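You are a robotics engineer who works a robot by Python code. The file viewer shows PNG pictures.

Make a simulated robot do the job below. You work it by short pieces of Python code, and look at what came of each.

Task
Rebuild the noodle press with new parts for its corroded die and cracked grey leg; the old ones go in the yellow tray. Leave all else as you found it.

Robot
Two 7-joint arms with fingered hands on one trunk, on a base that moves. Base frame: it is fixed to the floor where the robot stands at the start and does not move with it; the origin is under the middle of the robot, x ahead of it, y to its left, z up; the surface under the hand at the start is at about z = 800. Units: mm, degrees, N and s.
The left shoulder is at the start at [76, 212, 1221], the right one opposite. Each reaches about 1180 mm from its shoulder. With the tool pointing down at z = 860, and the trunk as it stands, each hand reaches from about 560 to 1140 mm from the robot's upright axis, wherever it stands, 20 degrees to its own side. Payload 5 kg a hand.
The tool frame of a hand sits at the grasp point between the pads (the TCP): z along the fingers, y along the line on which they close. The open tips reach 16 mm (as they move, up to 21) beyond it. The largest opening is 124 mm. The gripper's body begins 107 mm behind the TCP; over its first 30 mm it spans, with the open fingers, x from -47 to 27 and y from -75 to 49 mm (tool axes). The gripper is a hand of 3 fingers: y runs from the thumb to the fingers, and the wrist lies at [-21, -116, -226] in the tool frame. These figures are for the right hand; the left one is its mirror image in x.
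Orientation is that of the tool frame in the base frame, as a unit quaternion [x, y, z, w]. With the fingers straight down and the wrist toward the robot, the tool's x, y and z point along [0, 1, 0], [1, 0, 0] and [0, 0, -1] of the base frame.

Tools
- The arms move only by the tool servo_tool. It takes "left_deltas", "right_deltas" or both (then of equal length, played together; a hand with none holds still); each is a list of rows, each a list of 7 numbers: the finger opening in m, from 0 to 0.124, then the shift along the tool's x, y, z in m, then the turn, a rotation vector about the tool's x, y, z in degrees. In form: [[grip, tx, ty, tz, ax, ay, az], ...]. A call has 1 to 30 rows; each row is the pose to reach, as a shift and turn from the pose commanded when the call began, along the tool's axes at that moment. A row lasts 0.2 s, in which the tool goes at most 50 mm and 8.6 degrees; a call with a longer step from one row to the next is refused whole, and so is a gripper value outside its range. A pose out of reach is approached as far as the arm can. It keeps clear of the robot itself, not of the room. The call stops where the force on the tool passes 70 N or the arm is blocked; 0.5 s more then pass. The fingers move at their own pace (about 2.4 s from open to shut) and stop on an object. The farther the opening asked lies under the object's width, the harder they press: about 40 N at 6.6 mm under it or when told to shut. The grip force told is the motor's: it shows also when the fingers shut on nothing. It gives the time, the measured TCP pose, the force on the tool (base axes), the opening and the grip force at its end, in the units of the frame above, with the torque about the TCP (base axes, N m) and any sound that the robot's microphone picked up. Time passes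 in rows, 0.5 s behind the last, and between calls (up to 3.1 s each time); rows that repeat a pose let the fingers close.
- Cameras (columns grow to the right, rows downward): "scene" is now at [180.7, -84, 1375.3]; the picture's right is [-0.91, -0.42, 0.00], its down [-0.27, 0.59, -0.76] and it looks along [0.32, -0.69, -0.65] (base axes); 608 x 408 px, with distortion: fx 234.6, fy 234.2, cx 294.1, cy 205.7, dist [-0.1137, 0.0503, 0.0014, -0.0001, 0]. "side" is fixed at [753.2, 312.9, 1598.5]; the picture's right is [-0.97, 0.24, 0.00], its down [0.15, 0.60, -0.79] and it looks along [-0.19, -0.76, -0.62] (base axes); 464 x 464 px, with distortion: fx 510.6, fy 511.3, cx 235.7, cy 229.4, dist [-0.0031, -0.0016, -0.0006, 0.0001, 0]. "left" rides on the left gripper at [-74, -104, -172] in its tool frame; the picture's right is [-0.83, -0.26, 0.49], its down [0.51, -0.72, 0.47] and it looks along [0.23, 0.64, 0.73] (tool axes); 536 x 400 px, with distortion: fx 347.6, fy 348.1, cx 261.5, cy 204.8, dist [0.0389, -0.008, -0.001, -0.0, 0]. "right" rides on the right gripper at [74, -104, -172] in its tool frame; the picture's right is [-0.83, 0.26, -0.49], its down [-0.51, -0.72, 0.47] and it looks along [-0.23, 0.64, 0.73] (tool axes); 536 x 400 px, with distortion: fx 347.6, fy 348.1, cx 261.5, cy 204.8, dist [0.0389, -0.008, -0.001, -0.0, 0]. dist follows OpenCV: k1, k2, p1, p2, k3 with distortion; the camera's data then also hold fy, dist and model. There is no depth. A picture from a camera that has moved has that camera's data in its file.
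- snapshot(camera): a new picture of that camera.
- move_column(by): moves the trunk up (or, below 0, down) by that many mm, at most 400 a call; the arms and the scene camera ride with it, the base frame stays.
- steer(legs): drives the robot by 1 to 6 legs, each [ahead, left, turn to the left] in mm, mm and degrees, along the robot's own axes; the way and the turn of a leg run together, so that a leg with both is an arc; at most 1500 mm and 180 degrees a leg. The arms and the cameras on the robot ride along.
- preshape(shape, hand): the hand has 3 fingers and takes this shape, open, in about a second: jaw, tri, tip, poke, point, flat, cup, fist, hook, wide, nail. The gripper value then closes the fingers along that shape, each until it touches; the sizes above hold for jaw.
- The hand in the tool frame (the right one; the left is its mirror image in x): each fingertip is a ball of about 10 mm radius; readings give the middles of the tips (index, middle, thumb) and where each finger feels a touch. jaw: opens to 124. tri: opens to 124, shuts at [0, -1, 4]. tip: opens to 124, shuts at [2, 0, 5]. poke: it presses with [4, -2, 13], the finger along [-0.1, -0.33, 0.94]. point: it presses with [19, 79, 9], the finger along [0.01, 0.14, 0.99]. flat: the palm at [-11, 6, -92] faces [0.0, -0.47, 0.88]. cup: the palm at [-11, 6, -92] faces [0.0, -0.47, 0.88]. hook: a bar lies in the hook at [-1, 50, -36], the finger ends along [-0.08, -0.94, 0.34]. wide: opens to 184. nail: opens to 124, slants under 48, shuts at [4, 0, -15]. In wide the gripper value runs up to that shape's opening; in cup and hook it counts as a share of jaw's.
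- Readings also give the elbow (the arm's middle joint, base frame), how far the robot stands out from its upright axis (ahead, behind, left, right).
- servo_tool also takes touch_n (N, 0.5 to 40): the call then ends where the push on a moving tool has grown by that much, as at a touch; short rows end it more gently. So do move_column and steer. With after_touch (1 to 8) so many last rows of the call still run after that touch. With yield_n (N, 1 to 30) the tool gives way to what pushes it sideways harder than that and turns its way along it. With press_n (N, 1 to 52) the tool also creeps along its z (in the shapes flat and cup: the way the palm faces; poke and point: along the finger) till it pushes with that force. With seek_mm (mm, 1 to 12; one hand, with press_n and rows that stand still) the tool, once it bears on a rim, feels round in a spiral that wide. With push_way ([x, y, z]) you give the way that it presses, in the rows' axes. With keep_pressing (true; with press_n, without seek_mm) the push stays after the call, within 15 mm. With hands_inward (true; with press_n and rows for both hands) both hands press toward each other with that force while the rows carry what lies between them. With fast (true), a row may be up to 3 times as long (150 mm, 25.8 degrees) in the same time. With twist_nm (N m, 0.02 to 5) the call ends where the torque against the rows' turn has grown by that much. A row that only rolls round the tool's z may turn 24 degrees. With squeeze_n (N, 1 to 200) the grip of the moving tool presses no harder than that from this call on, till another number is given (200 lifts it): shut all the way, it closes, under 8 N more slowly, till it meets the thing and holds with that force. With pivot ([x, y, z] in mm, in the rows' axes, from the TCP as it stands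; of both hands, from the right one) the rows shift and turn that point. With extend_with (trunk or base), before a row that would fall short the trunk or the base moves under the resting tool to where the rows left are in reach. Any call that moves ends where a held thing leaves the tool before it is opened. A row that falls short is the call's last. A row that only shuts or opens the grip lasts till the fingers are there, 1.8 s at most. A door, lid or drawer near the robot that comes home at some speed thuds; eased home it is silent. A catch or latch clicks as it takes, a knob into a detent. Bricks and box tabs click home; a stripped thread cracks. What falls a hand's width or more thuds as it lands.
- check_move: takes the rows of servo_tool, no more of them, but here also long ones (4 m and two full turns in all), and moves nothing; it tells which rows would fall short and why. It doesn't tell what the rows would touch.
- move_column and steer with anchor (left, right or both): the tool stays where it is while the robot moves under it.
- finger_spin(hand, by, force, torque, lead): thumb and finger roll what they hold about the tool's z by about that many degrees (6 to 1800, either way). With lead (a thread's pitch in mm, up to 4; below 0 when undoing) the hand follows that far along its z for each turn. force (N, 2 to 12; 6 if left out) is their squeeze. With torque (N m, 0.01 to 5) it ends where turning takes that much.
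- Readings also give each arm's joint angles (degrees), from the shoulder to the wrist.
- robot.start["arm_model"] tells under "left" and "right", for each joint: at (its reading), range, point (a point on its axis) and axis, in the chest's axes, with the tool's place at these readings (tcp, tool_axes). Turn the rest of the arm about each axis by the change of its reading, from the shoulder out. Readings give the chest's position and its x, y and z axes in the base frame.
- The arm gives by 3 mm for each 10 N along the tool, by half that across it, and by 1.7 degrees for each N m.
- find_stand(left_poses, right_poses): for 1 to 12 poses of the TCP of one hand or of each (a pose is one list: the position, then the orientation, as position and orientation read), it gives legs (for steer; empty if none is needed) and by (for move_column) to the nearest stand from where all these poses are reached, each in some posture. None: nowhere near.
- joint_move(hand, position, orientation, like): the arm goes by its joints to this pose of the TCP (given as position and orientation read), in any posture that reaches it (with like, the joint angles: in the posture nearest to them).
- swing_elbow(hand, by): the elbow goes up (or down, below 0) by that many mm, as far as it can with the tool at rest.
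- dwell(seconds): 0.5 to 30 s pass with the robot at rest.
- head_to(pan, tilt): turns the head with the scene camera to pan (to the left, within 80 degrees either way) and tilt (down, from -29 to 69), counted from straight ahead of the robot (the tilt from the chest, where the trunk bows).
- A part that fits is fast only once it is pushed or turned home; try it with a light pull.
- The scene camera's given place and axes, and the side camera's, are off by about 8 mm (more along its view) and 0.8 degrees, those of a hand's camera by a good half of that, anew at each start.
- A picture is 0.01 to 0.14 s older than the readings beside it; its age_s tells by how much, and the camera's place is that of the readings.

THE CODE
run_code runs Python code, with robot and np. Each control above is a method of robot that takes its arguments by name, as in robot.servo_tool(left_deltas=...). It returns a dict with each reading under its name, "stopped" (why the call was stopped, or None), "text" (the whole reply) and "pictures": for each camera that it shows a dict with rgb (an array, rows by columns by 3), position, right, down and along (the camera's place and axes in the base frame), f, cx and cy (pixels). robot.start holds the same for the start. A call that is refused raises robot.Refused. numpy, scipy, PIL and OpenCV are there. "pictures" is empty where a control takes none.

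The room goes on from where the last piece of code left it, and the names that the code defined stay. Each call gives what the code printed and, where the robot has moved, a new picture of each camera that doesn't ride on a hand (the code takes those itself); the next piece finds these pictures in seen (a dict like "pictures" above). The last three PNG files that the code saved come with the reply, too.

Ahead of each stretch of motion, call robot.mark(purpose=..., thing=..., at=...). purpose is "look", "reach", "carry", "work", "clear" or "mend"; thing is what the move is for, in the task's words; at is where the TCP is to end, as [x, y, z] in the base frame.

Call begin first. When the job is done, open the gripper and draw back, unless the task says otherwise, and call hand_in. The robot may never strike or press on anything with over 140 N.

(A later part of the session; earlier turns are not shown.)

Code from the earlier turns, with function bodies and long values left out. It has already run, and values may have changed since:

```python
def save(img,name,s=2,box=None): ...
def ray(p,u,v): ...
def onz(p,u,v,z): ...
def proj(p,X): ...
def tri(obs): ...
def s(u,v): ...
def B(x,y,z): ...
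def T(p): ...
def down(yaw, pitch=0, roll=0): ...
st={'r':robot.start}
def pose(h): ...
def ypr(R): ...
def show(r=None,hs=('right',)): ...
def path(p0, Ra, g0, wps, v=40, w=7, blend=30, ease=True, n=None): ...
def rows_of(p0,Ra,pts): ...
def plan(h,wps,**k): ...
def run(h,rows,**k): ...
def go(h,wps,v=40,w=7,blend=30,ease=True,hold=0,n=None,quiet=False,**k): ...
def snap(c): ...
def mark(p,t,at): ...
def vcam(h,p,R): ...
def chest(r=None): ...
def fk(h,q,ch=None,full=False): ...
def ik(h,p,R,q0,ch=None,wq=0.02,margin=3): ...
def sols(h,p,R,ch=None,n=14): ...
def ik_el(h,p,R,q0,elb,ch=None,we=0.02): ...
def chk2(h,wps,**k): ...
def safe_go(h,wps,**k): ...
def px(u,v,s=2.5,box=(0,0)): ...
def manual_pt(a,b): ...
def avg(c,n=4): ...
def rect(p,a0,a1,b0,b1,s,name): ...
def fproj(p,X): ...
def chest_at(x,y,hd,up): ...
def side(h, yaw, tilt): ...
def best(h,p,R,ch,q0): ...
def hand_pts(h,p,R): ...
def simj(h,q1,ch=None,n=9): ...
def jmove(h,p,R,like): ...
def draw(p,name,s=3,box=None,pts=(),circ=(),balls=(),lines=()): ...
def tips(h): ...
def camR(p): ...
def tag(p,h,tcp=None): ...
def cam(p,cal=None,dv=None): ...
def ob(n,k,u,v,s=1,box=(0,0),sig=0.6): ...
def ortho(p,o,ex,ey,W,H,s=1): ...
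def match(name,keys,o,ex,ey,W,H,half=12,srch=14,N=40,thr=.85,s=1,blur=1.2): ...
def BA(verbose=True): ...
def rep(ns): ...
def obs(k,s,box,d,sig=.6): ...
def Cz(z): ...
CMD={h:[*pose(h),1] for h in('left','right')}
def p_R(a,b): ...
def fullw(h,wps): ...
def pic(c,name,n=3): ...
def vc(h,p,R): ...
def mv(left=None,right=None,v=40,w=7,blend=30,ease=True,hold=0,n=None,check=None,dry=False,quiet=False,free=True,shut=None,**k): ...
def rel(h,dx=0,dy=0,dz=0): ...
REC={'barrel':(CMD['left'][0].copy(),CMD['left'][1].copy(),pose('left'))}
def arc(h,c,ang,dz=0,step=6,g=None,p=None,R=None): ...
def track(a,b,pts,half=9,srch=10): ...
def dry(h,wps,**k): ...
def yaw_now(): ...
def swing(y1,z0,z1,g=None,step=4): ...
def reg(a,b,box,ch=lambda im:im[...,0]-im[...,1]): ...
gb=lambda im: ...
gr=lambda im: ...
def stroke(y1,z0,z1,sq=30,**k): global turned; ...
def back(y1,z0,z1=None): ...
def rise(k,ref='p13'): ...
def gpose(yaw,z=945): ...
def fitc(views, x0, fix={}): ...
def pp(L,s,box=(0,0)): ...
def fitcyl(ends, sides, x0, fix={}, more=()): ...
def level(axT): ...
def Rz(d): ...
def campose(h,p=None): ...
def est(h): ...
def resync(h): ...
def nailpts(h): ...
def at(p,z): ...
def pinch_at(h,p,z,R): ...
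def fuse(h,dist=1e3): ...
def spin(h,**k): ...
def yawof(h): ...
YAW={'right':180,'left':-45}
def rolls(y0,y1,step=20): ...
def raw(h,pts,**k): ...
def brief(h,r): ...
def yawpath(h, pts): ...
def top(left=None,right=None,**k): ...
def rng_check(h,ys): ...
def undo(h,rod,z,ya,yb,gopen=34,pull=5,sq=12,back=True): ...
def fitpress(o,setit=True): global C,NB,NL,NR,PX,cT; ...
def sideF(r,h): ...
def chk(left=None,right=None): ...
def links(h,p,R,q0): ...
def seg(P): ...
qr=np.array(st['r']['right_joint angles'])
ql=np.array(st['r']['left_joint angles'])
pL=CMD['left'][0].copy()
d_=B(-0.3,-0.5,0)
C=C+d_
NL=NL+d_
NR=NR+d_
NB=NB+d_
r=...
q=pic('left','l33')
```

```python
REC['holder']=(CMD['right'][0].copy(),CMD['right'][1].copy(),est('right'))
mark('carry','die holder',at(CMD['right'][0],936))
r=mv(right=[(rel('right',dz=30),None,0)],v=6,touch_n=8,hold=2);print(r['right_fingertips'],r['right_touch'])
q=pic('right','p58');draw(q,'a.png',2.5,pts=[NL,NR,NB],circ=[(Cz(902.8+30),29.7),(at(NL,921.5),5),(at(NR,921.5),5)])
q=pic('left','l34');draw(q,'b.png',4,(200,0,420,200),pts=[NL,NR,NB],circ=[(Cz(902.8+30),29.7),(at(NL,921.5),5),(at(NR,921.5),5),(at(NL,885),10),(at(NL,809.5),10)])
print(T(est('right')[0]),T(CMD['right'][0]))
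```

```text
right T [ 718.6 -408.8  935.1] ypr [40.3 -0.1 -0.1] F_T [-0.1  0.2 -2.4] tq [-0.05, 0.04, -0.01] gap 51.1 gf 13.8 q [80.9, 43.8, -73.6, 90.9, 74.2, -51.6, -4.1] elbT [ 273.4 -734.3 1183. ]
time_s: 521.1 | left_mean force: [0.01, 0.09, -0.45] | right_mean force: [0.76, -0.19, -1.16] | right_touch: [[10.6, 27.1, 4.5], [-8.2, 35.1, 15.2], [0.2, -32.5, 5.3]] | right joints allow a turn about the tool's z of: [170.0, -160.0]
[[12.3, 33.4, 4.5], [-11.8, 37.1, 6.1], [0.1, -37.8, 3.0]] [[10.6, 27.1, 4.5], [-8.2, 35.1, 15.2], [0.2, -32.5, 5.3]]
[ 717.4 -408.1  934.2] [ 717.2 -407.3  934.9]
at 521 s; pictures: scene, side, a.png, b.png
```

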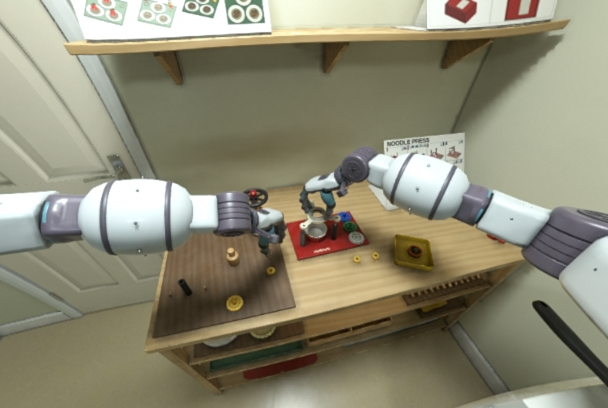

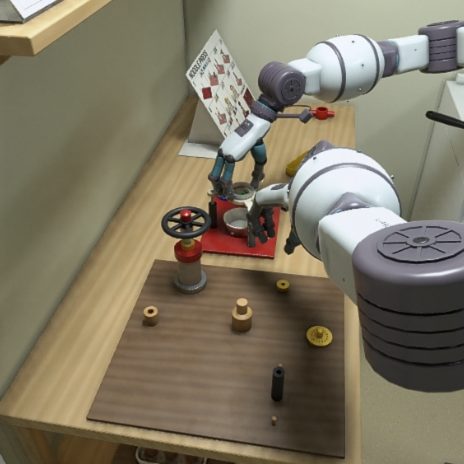

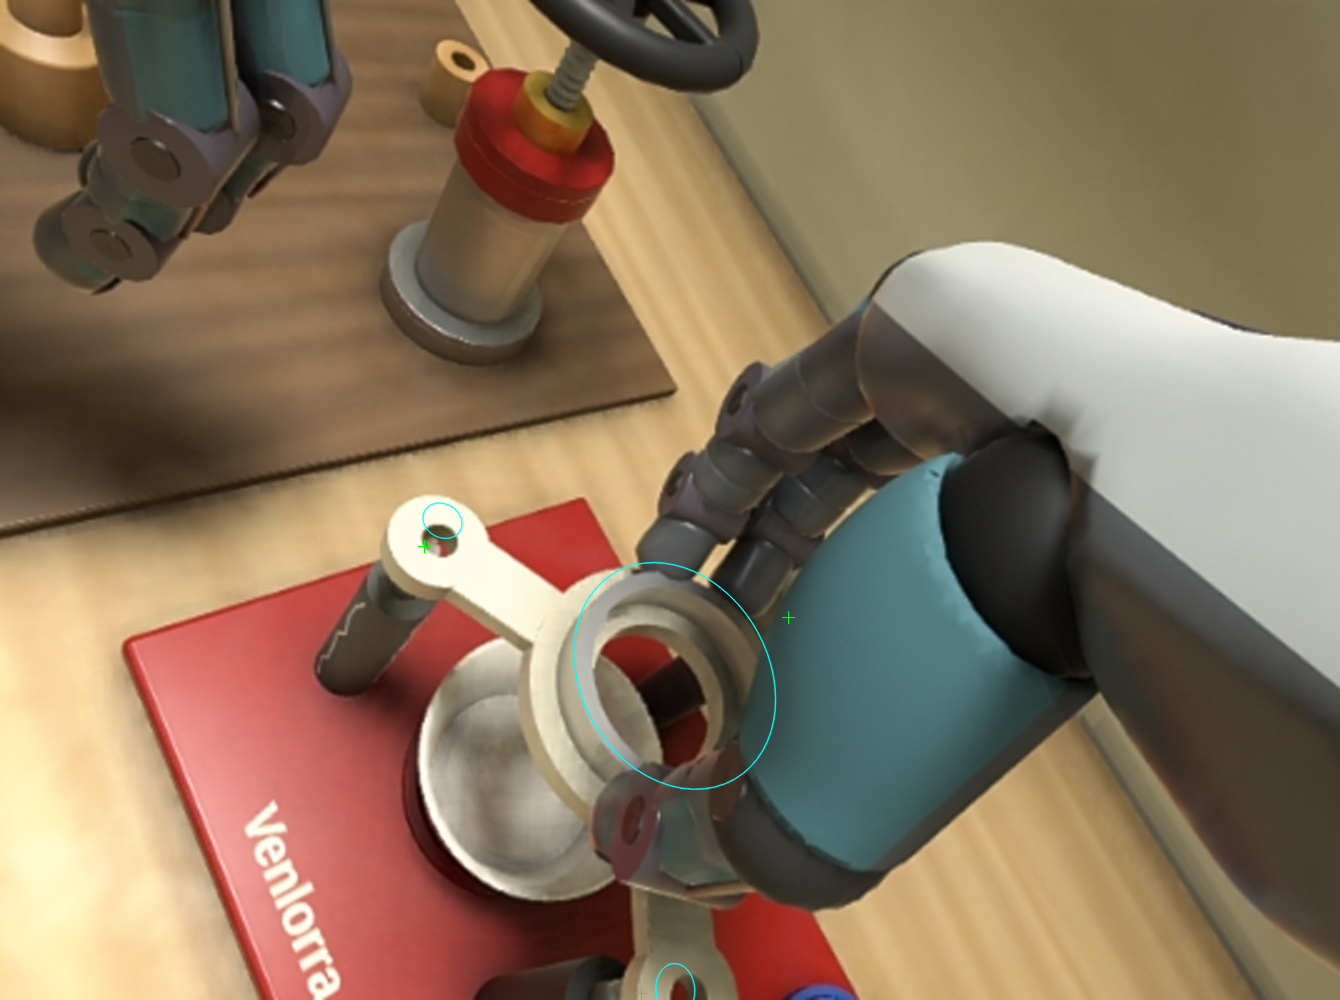

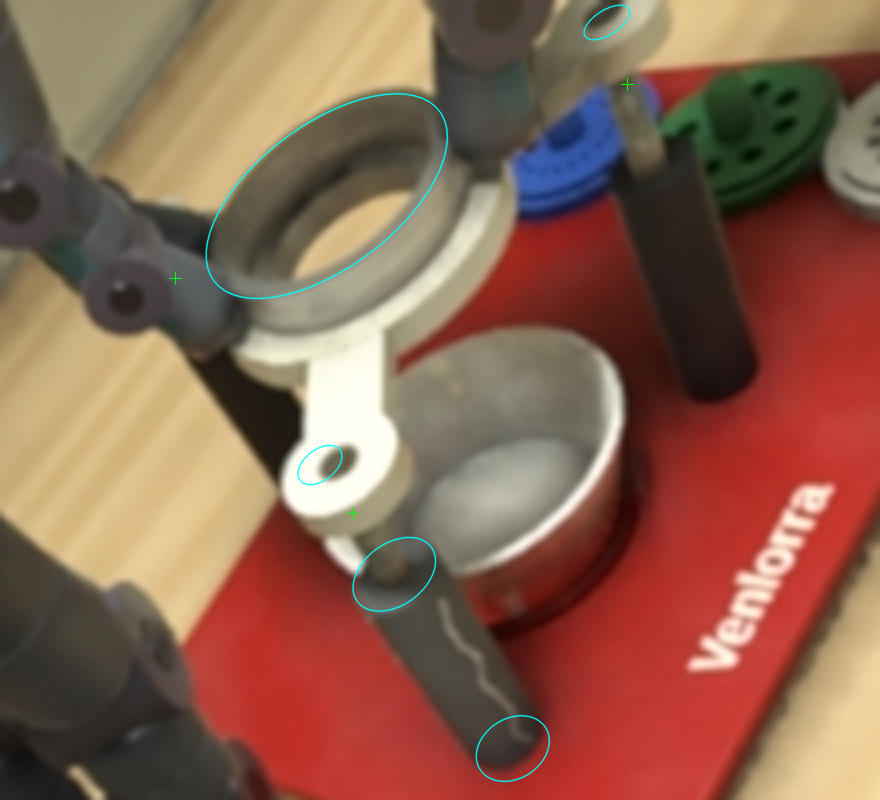

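```python
HH=B(640,-890,1000)
q,e,PR,cr=links('right',HH,down(25),qr)
for p,R in [(B(535,-678,880),down(-70)),(B(535,-678,930),down(-70)),(B(535,-678,930),down(-50))]:
    q,e,PL,cl=links('left',p,R,ql);A=np.vstack([seg(PR)[10:],cr]);Bq=np.vstack([seg(PL)[10:],cl]);print(np.linalg.norm(A[:,None]-Bq[None],axis=2).min())
mark('carry','die holder',HH)
r=top(right=[(rel('right',dz=45),40.5,0),(B(690,-600,1000),35,0),(HH,25,0)],left=[(B(630,-262,935),-38,38),(at(NL,935),-45,36),(at(NL,925),-45,36)],v=38,hold=1)
print(r['right_fingertips'],r['right_touch'])
q=pic('right','p59');save(q['rgb'],'a.png',2.5)
q=pic('left','l35');draw(q,'b.png',2.5,pts=[NL,NR,NB],circ=[(at(NL,885),10),(at(NL,809.5),10),(at(NR,885),10),(at(NR,809.5),10)])
print(T(est('left')[0]-CMD['left'][0]))
```

```text
244.07806329921402
236.79815334705395
236.79447010351137
left T [ 680.2 -345.3  925.2] ypr [-44.9  -0.2  -0.2] F_T [-1.1 -0.2  0.4] tq [0.01, -0.01, -0.01] gap 35.3 gf 0.0 q [102.1, 26.5, -106.5, 95.7, 55.4, -43.7, 49.6] elbT [ 495.9  155.4 1290.7]
right T [ 638.5 -889.3  999.9] ypr [25.  -0.2  0. ] F_T [ 0.2 -0.4 -1.2] tq [-0.01, -0.04, 0.01] gap 51.2 gf 14.0 q [78.9, 67.0, -61.9, 66.2, 103.6, -59.1, -43.1] elbT [ 116.6 -838.8 1249. ]
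time_s: 524.7 | right_touch: [[9.7, 26.8, 5.6], [-10.6, 34.9, 15.9], [0.8, -32.4, 5.0]] | left joints allow a turn about the tool's z of: [180.0, -150.0] | right joints allow a turn about the tool's z of: [200.0, -60.0]
[[12.3, 33.4, 4.5], [-12.6, 37.1, 5.7], [1.1, -38.9, 4.1]] [[9.7, 26.8, 5.6], [-10.6, 34.9, 15.9], [0.8, -32.4, 5.0]]
[0.3 0.7 0.5]
at 525 s; pictures: scene, side, a.png, b.png
```

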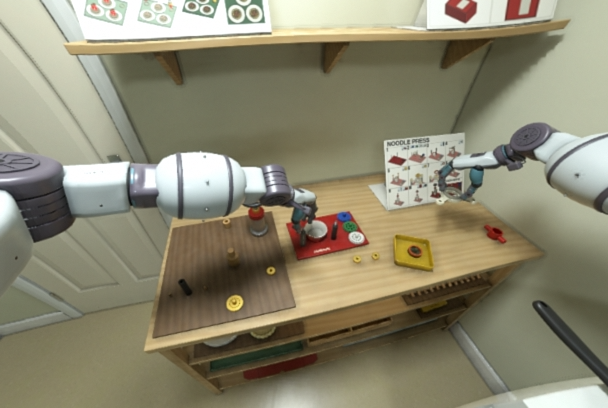

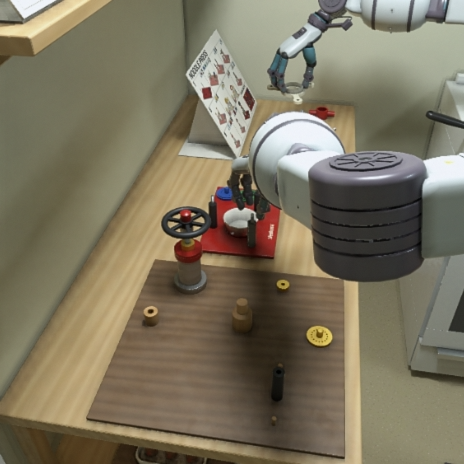

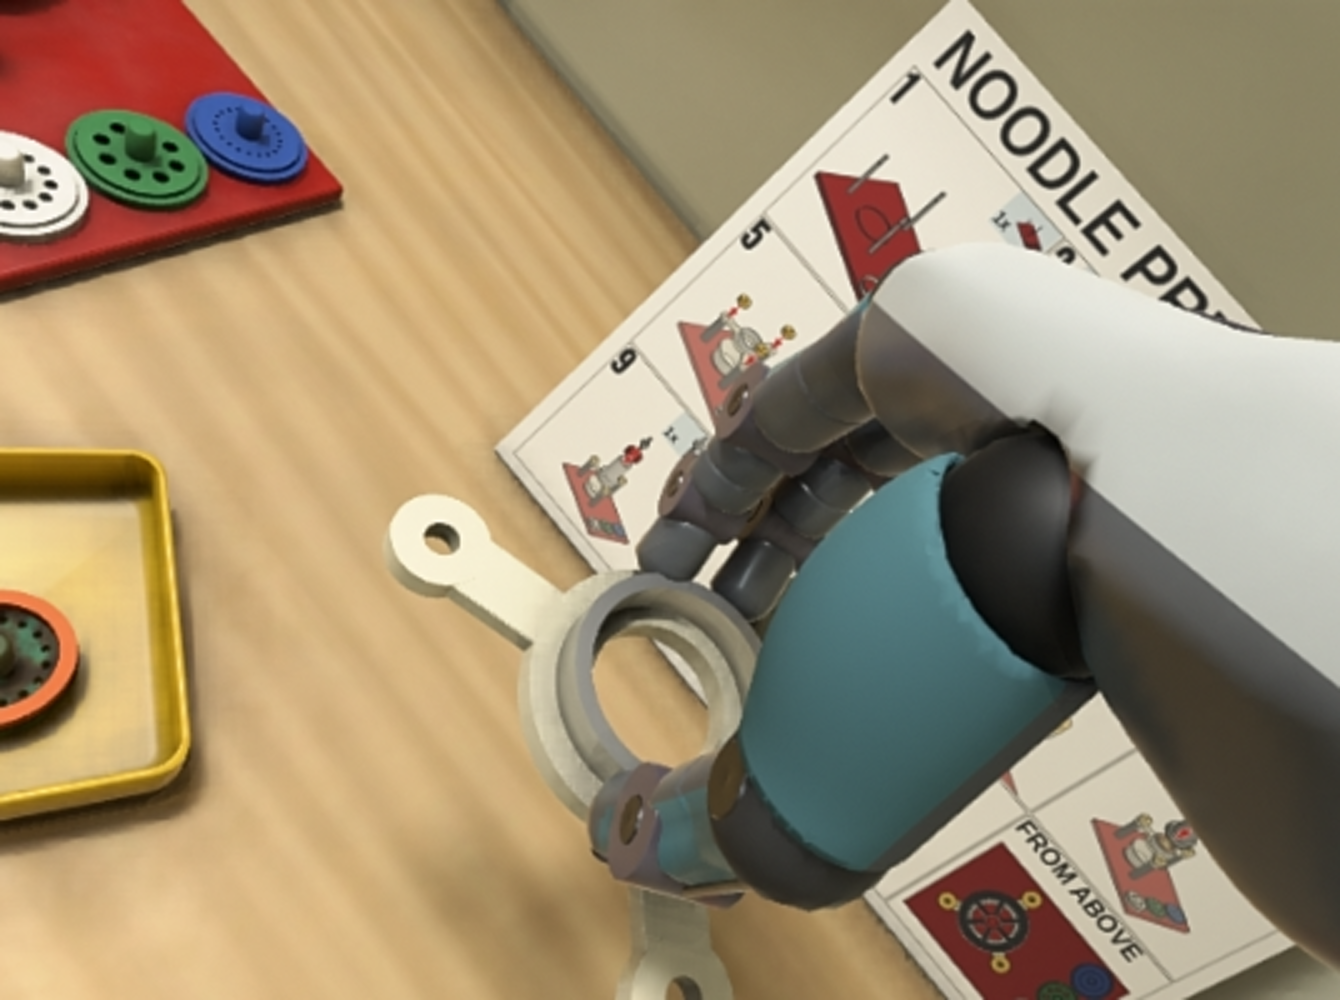

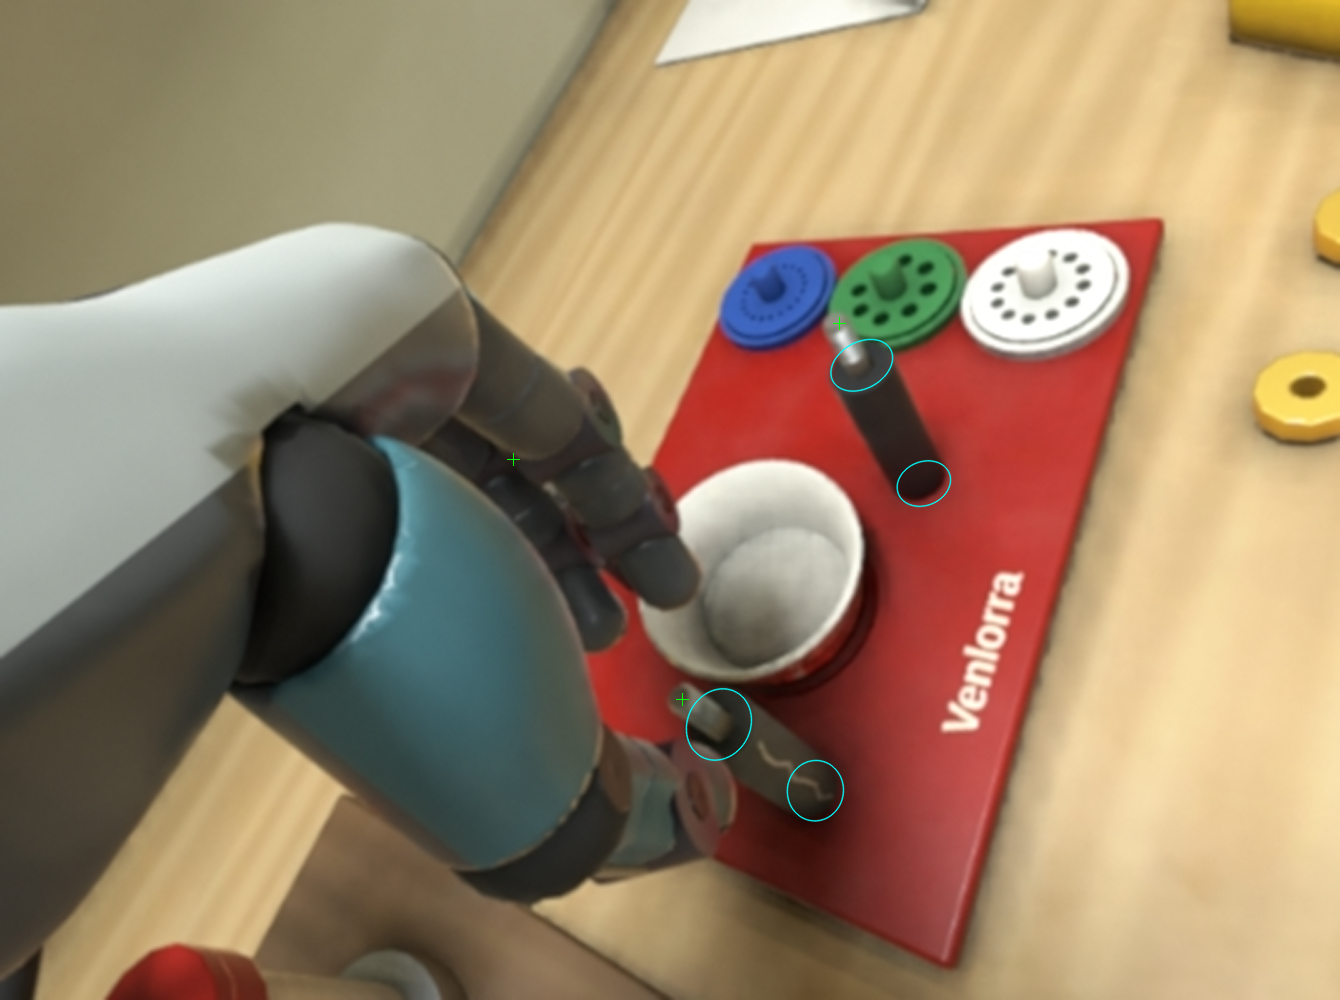

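```python
mark('reach','cracked grey leg',at(NL,877))
r=top(left=[(at(NL,877),-45,34)],v=14,touch_n=5)
if not r['stopped']:
    P_=CMD['left'][:2]
    r=raw('left',[(*P_,34),(*P_,0),(*P_,0),(*P_,0)],squeeze_n=12);show(r,('left',));print(r['left_fingertips'])
q=pic('left','l36');draw(q,'b.png',4,(180,180,420,400),pts=[NL],circ=[(at(NL,885),10),(at(NL,809.5),10)])
print(T(est('left')[0]),T(CMD['left'][0]))
```

```text
left T [ 680.5 -347.5  877.3] ypr [-44.9  -0.2  -0.2] F_T [0.9 0.  0.3] tq [0.01, -0.02, -0.01] gap 34.3 gf 0.0 q [98.4, 25.4, -107.4, 93.1, 51.4, -41.4, 50.8] elbT [ 493.4  144.5 1259.1]
time_s: 527.2 | right_touch: [[9.2, 28.0, 5.5], [-10.8, 33.7, 15.8], [-0.3, -31.8, 4.8]] | left joints allow a turn about the tool's z of: [20.0, -150.0]
left T [ 680.5 -347.2  877.2] ypr [-44.9  -0.2  -0.2] F_T [ 0.1  0.2 -0.2] tq [-0.02, -0.03, 0.01] gap 8.5 gf 8.5 q [98.4, 25.4, -107.4, 93.1, 51.4, -41.4, 50.9] elbT [ 493.4  144.5 1259.1]
time_s: 528.9 | left_mean force: [0.15, -0.24, 0.05] | left_touch: [[-7.0, 7.8, 4.9], [7.6, 7.1, 5.4], [-2.6, -9.1, 3.3]] | right_mean force: [0.09, -0.05, -1.56] | right_touch: [[10.4, 26.8, 5.2], [-10.9, 35.4, 15.8], [-0.3, -31.5, 5.2]] | left joints allow a turn about the tool's z of: [20.0, -150.0]
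[[-12.3, 12.0, 5.3], [12.4, 11.6, 4.6], [-0.9, -17.9, 3.4]]
[ 680.6 -346.9  877.5] [ 680.6 -347.1  877.2]
at 529 s; pictures: scene, side, b.png
```

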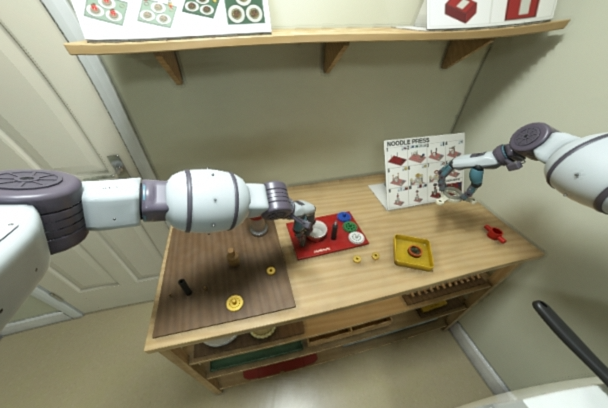

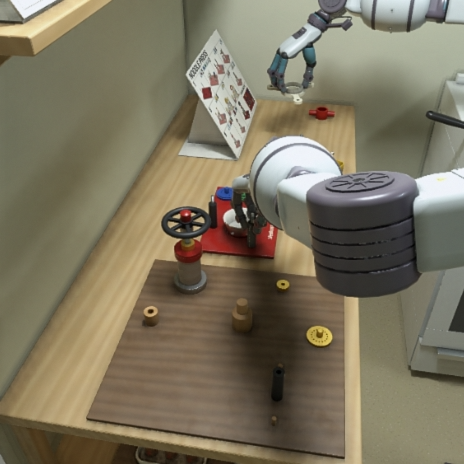

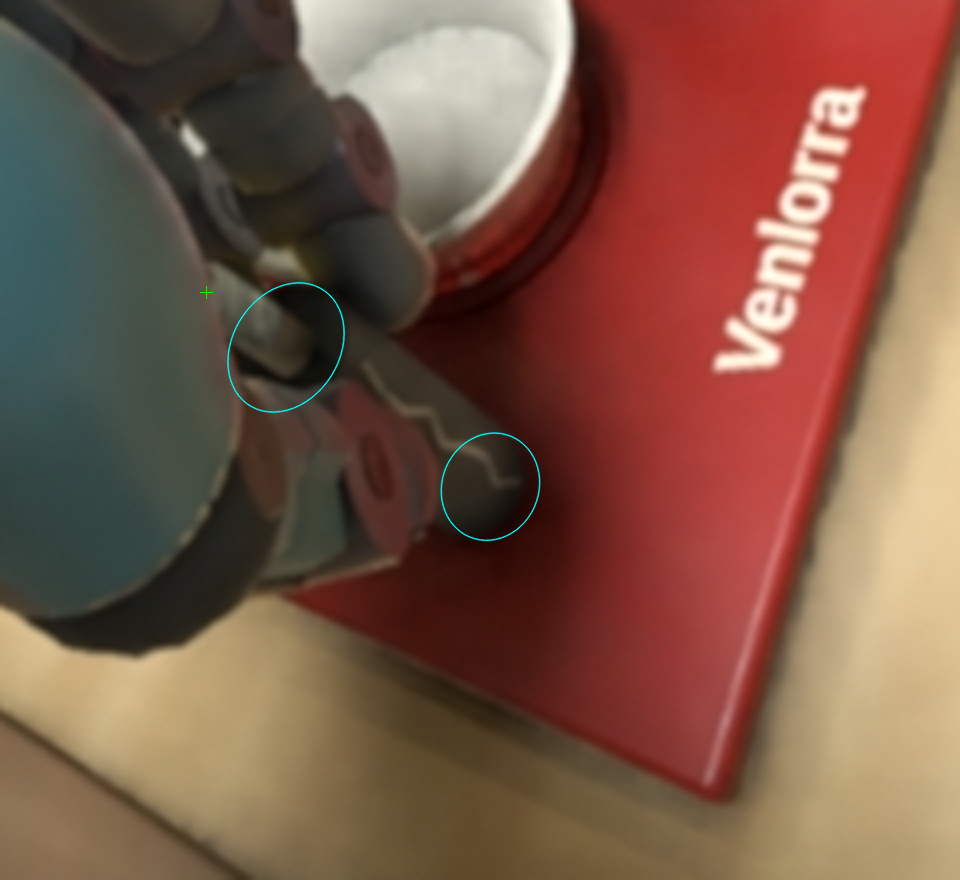

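```python
REC['leg']=(CMD['left'][0].copy(),CMD['left'][1].copy(),est('left'))
mark('carry','cracked grey leg',at(NL,982))
r=mv(left=[(rel('left',dz=105),None,0)],v=10,touch_n=7,hold=1);print(r['left_fingertips'],r.get('left_touch'))
q=pic('left','l37');draw(q,'b.png',4,(180,180,420,400),pts=[NL],circ=[(at(NL,885+105),10),(at(NL,809.5+105),10)])
print(T(est('left')[0]),T(CMD['left'][0]))
```

```text
left T [ 680.3 -346.7  983.1] ypr [-44.9  -0.1  -0.1] F_T [ 1.1  0.  -0.3] tq [0.0, -0.01, 0.02] gap 8.1 gf 11.4 q [106.1, 27.6, -104.7, 98.3, 60.1, -46.6, 47.9] elbT [ 494.5  164.8 1321.2]
time_s: 533.6 | left_touch: [[-7.7, 6.9, 5.1], [7.8, 7.5, 4.4], [-1.3, -9.6, 4.5]] | right_touch: [[9.3, 25.7, 4.9], [-8.7, 34.3, 15.0], [2.5, -31.8, 5.5]] | left joints allow a turn about the tool's z of: [190.0, -140.0]
[[-12.3, 12.0, 5.3], [11.7, 12.7, 5.2], [-0.3, -17.3, 2.9]] [[-7.7, 6.9, 5.1], [7.8, 7.5, 4.4], [-1.3, -9.6, 4.5]]
[ 679.9 -346.7  983.3] [ 680.5 -347.   982.4]
at 534 s; pictures: scene, side, b.png
```

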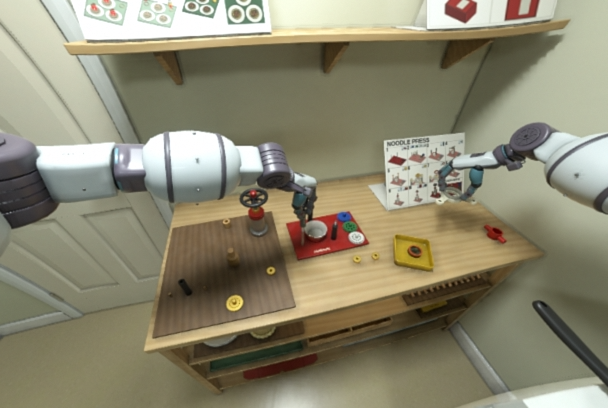

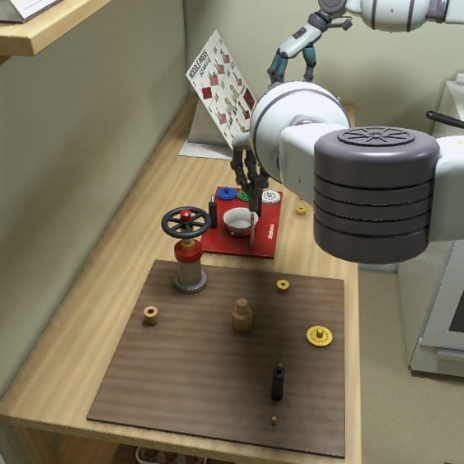

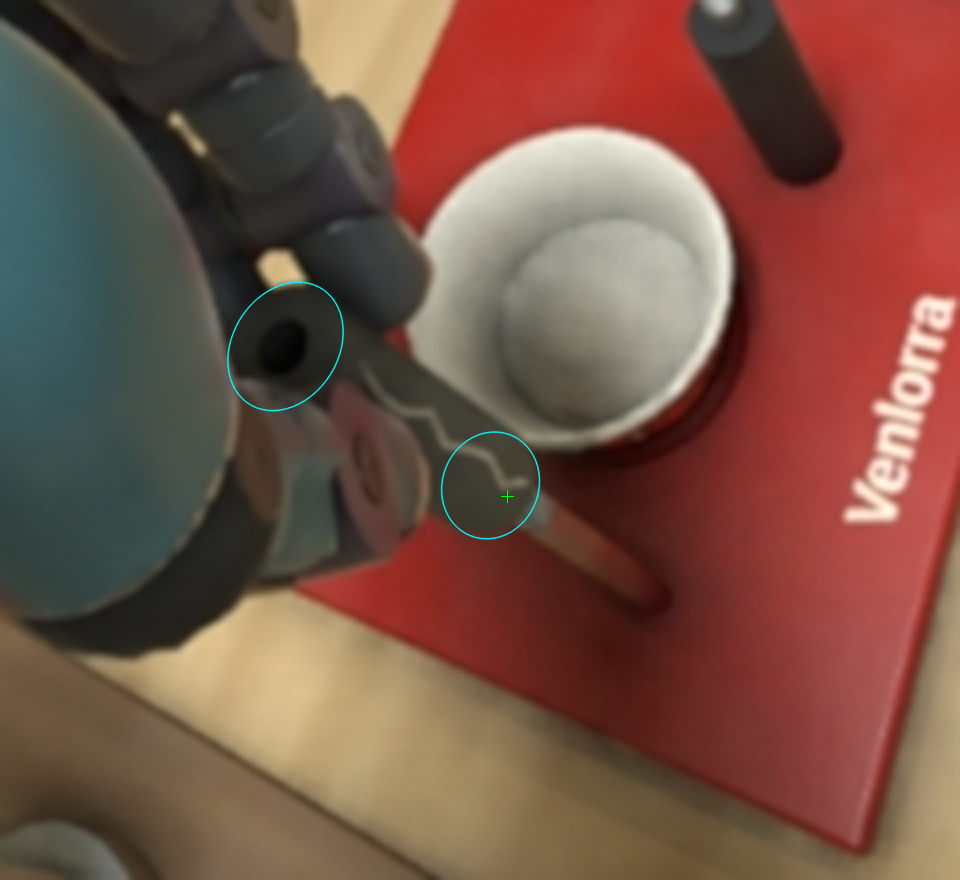

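```python
LT=B(535,-679,0)
mark('carry','cracked grey leg',at(LT,869))
r=top(left=[(B(610,-410,978),-50,0),(B(545,-630,930),-62,0),(at(LT,915),-65,0),(at(LT,902),-65,0)],v=36,hold=1)
q=pic('left','l38');draw(q,'b.png',2.5,circ=[(at(LT,803),10),(B(553,-742,812),25)])
q=pic('right','p60');draw(q,'a.png',2.5,circ=[(at(LT,803),10),(B(553,-742,812),25)])
print(T(est('left')[0]),T(CMD['left'][0]))
```

```text
left T [ 532.8 -678.4  901.3] ypr [-65.    0.2  -0. ] F_T [-0.1 -0.7  0.2] tq [-0.03, -0.03, 0.02] gap 8.1 gf 12.3 q [89.0, -7.8, -94.2, 72.1, 55.0, -50.2, 32.1] elbT [ 464.2 -127.  1191.6]
time_s: 536.9 | left_touch: [[-6.9, 7.2, 5.2], [7.7, 7.3, 5.1], [-1.7, -9.1, 3.7]] | right_touch: [[9.6, 25.7, 4.5], [-11.0, 33.6, 15.8], [-0.3, -33.7, 5.2]] | left joints allow a turn about the tool's z of: [70.0, -70.0]
[ 532.7 -678.6  902.1] [ 534.7 -678.9  902. ]
at 537 s; pictures: scene, side, b.png, a.png
```

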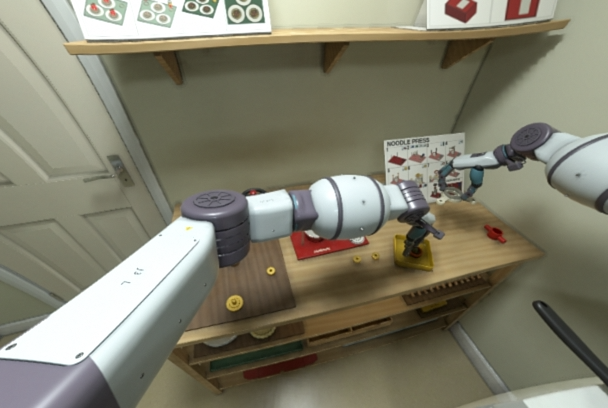

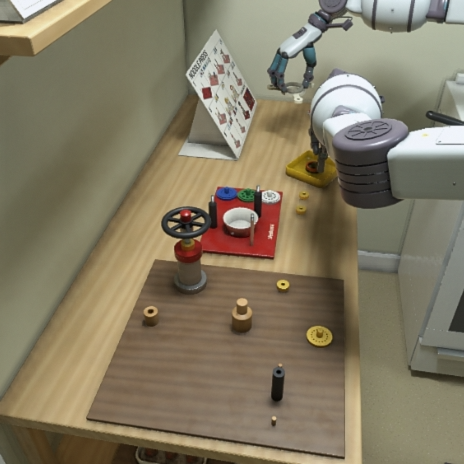

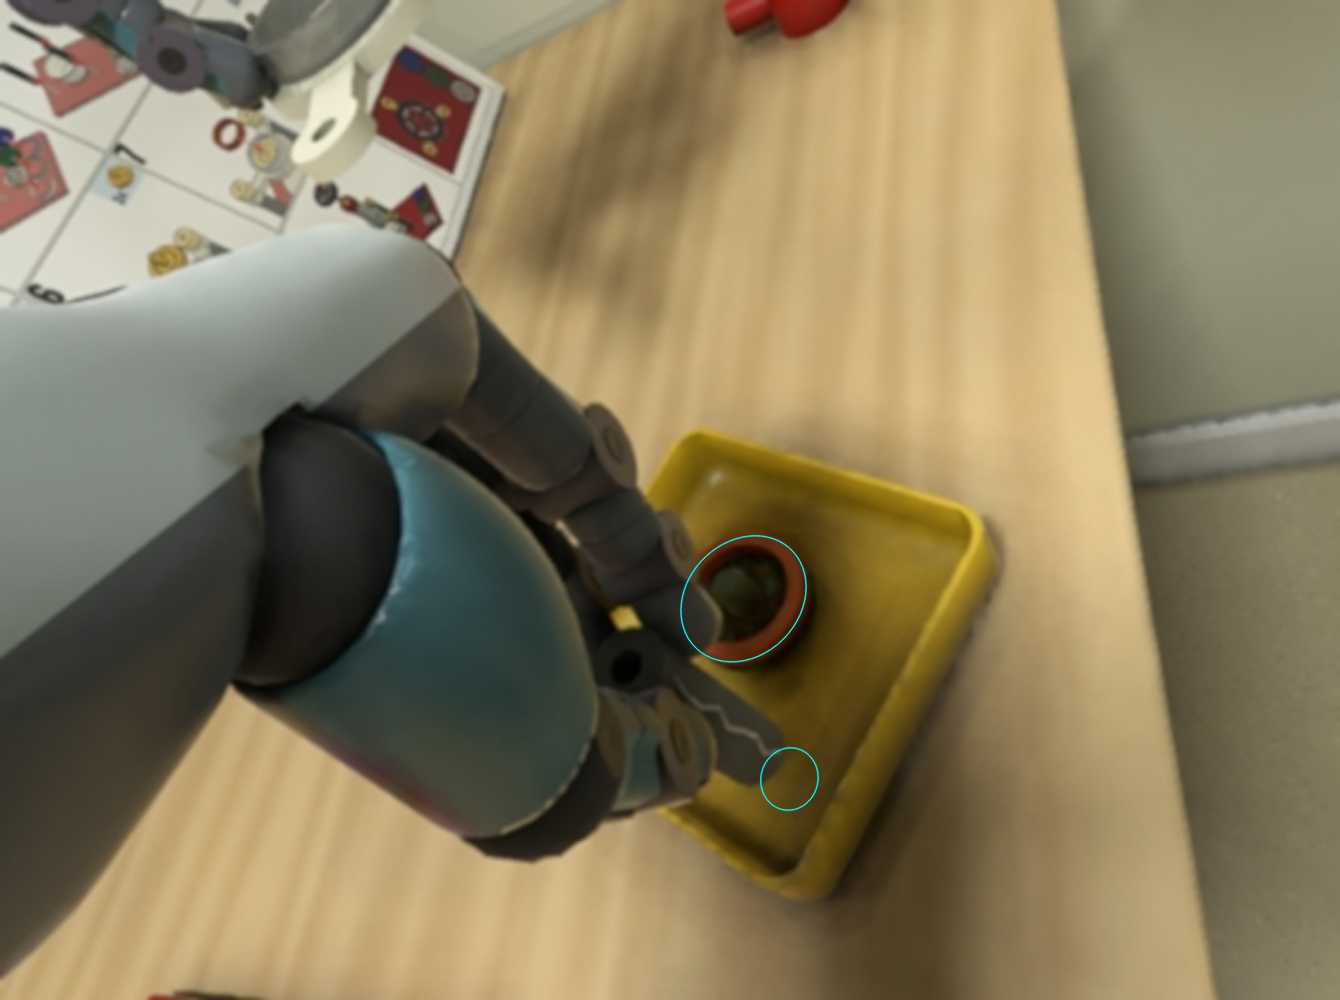

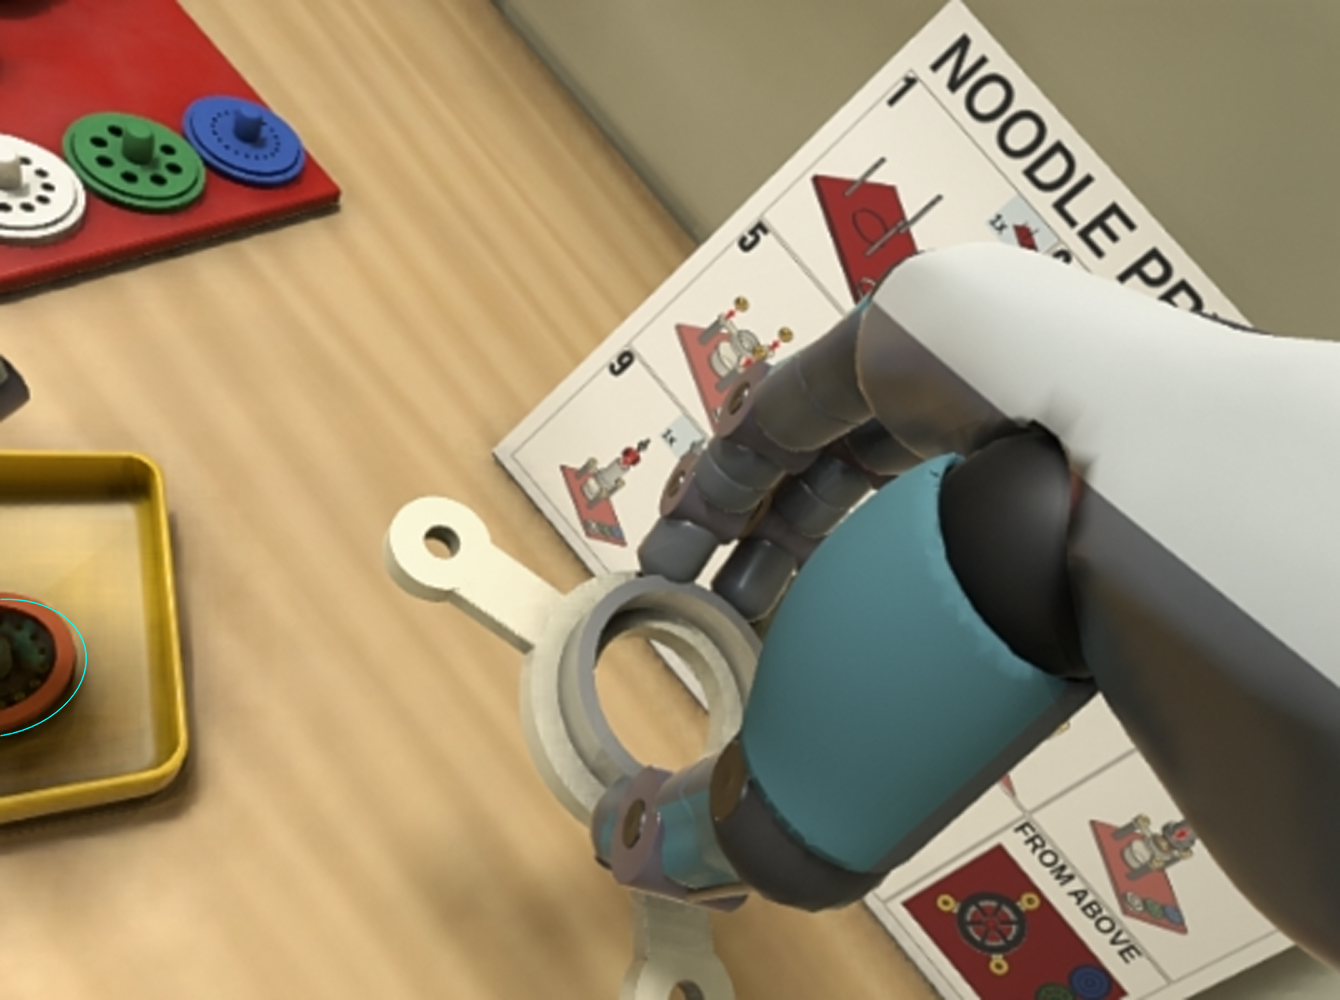

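```python
LT=B(536.5,-676.5,0)
P_=CMD['left'][1]
pts=[(at(LT,z),down(-65),0) for z in (896,888,881,877,874.5,872.5,871,869.5,868,866.5,865,863.5)]
r=raw('left',pts,touch_n=2);show(r,('left',));print(r['left_fingertips'],r.get('left_touch'))
q=pic('left','l39');draw(q,'b.png',4,(180,150,420,400),circ=[(at(LT,803),10)])
```

```text
STOPPED: stopped in row 12 (left hand): the force on the tool changed by as much as was asked; the commanded pose now lies on the row's line, as far along as the tool got
left T [ 536.  -675.4  867.3] ypr [-65.    0.2  -0. ] F_T [-0.1 -1.1  1.8] tq [-0.02, -0.02, 0.01] gap 8.0 gf 12.1 q [83.9, -7.9, -91.8, 69.8, 51.4, -50.0, 29.0] elbT [ 450.  -125.5 1155.7]
time_s: 540.1 | left_touch: [[-7.8, 6.8, 5.2], [8.8, 7.0, 5.3], [-1.1, -9.2, 3.9]] | right_touch: [[9.9, 26.0, 4.6], [-10.0, 33.8, 14.6], [0.6, -32.4, 5.3]] | left joints allow a turn about the tool's z of: [60.0, -70.0] | stopped in row 12 (left hand): the force on the tool changed by as much as was asked; the commanded pose now lies on the row's line, as far along as the tool got
[[-12.3, 12.0, 5.3], [13.1, 11.7, 5.0], [-0.3, -17.3, 2.9]] [[-7.8, 6.8, 5.2], [8.8, 7.0, 5.3], [-1.1, -9.2, 3.9]]
at 540 s; pictures: scene, side, b.png
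```

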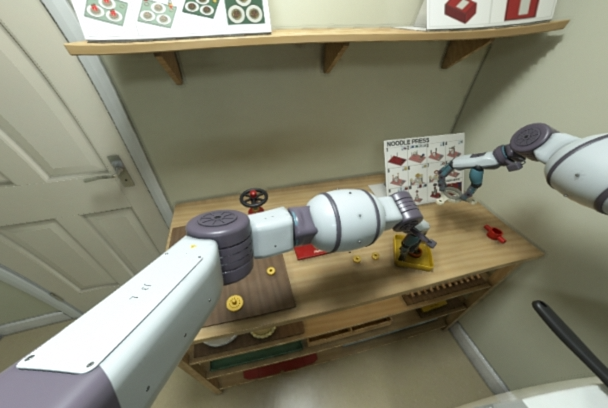

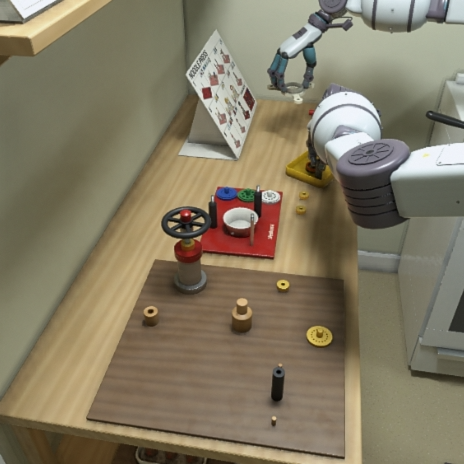

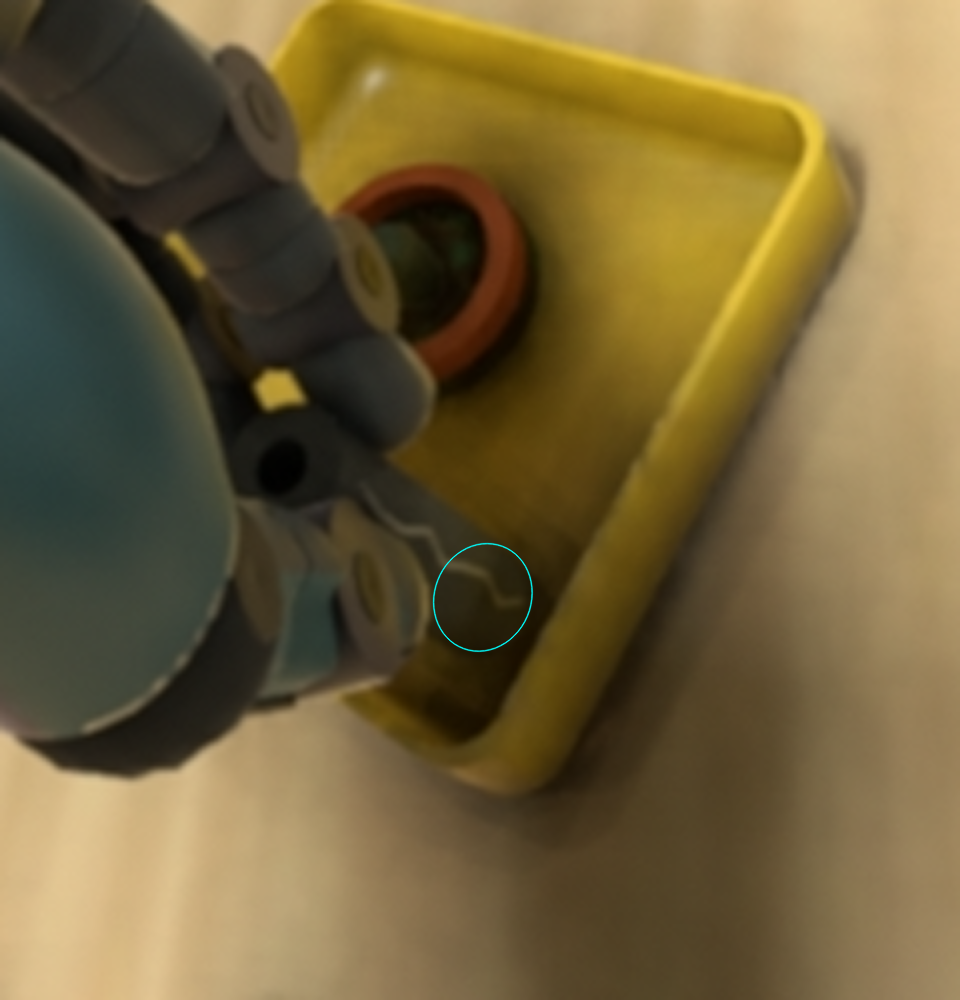

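```python
pL=CMD['left'][0].copy();RL=CMD['left'][1]
mark('clear','cracked grey leg',at(pL,905))
r=raw('left',[(pL,RL,0),(pL,RL,38)])
LN=B(577,55,0)
mark('reach','new leg',at(LN,930))
r=top(left=[(at(pL,925),-65,40),(B(560,-500,950),-55,40),(B(560,-60,950),-30,40),(at(LN,942),-25,38),(at(LN,930),-25,38)],v=45,blend=25,hold=1)
q=pic('left','l40');draw(q,'b.png',2.5,circ=[(at(LN,880),10),(at(LN,805.5),10),(B(509,-91,812),24.5)])
q=pic('side','d11');save(q['rgb'],'a.png',6,(260,130,360,230))
print(T(est('left')[0]),T(CMD['left'][0]))
```

```text
left T [578.   53.5 930.3] ypr [-24.9  -0.3  -0.2] F_T [ 1.  -0.1  1.3] tq [0.02, 0.04, 0.04] gap 37.5 gf 0.0 q [79.9, 76.1, -85.7, 124.5, 46.4, -47.3, 46.1] elbT [ 230.7  470.2 1271.6]
time_s: 546.2 | right_touch: [[10.0, 25.2, 4.7], [-9.4, 33.9, 14.6], [0.1, -33.2, 4.3]] | left joints allow a turn about the tool's z of: [210.0, -120.0]
[578.4  53.7 930.3] [577.2  54.8 930. ]
at 546 s; pictures: scene, side, b.png, a.png
```

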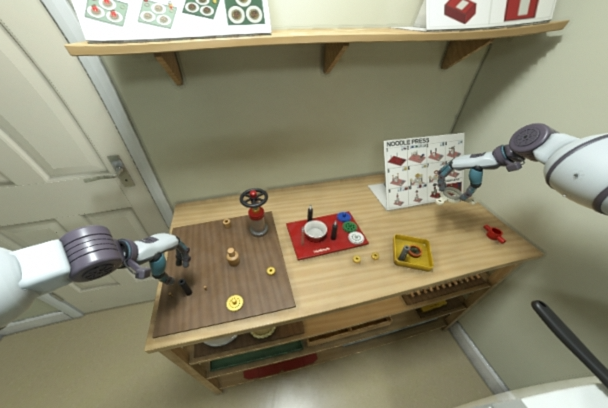

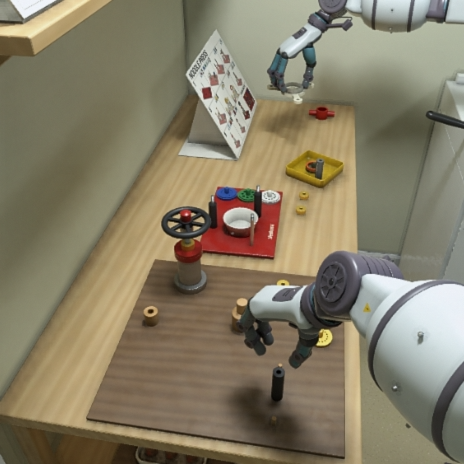

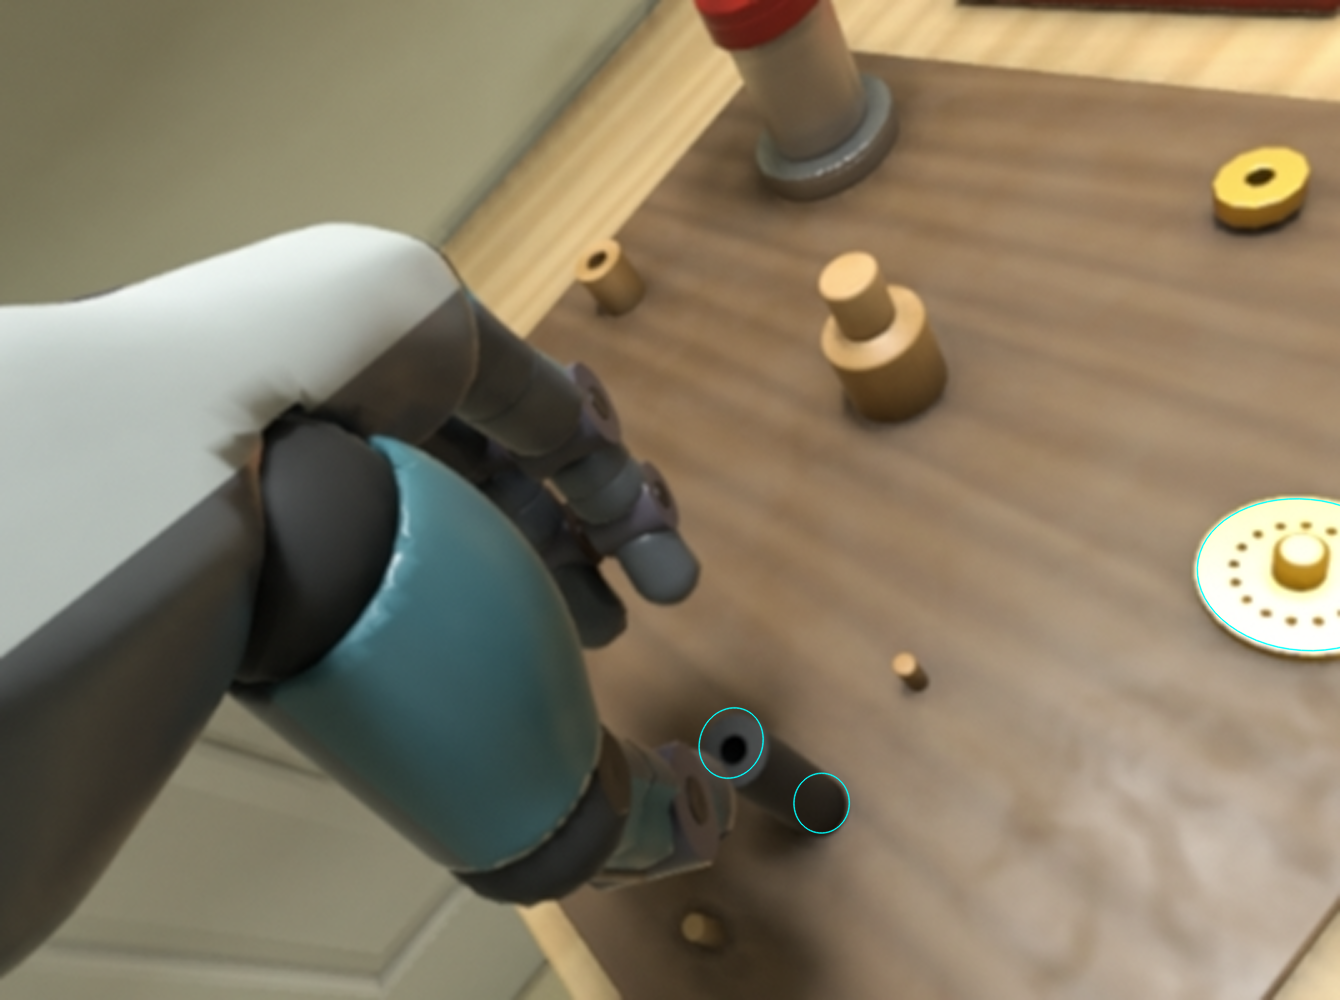

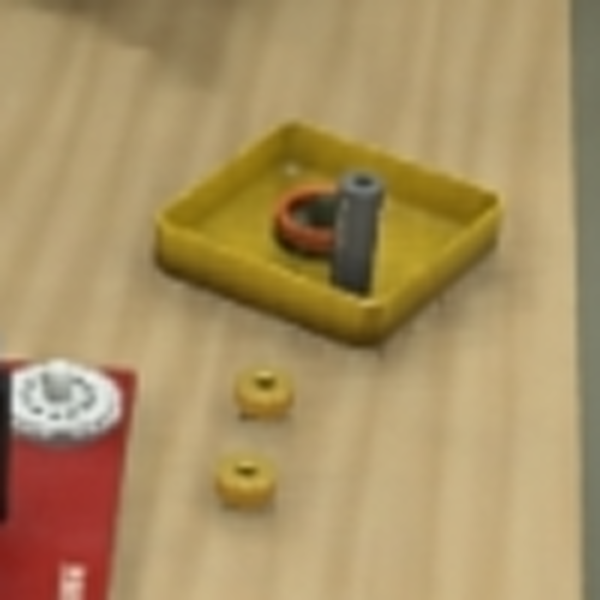

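```python
q=cam('l40')
for z in (877,878,880): print(T(onz(q,*px(733.5,748),z)))
box=(265,270,355,345)
save(np.clip(q['rgb'].astype(float)*2.2,0,255).astype(np.uint8),'a.png',12,box)
print(T(onz(q,*px(1301,547),826)),T(onz(q,*px(1301,547),829)))
# old leg in the hand for reference
q2=cam('l37');box2=(235,245,335,335)
save(np.clip(q2['rgb'].astype(float)*2.0,0,255).astype(np.uint8),'b.png',11,box2)
```

```text
[576.5  55.8 877. ]
[576.   55.7 878. ]
[574.9  55.5 880. ]
[509.2 -92.1 826. ] [508.6 -90.8 829. ]
at 546 s; pictures: a.png, b.png
```

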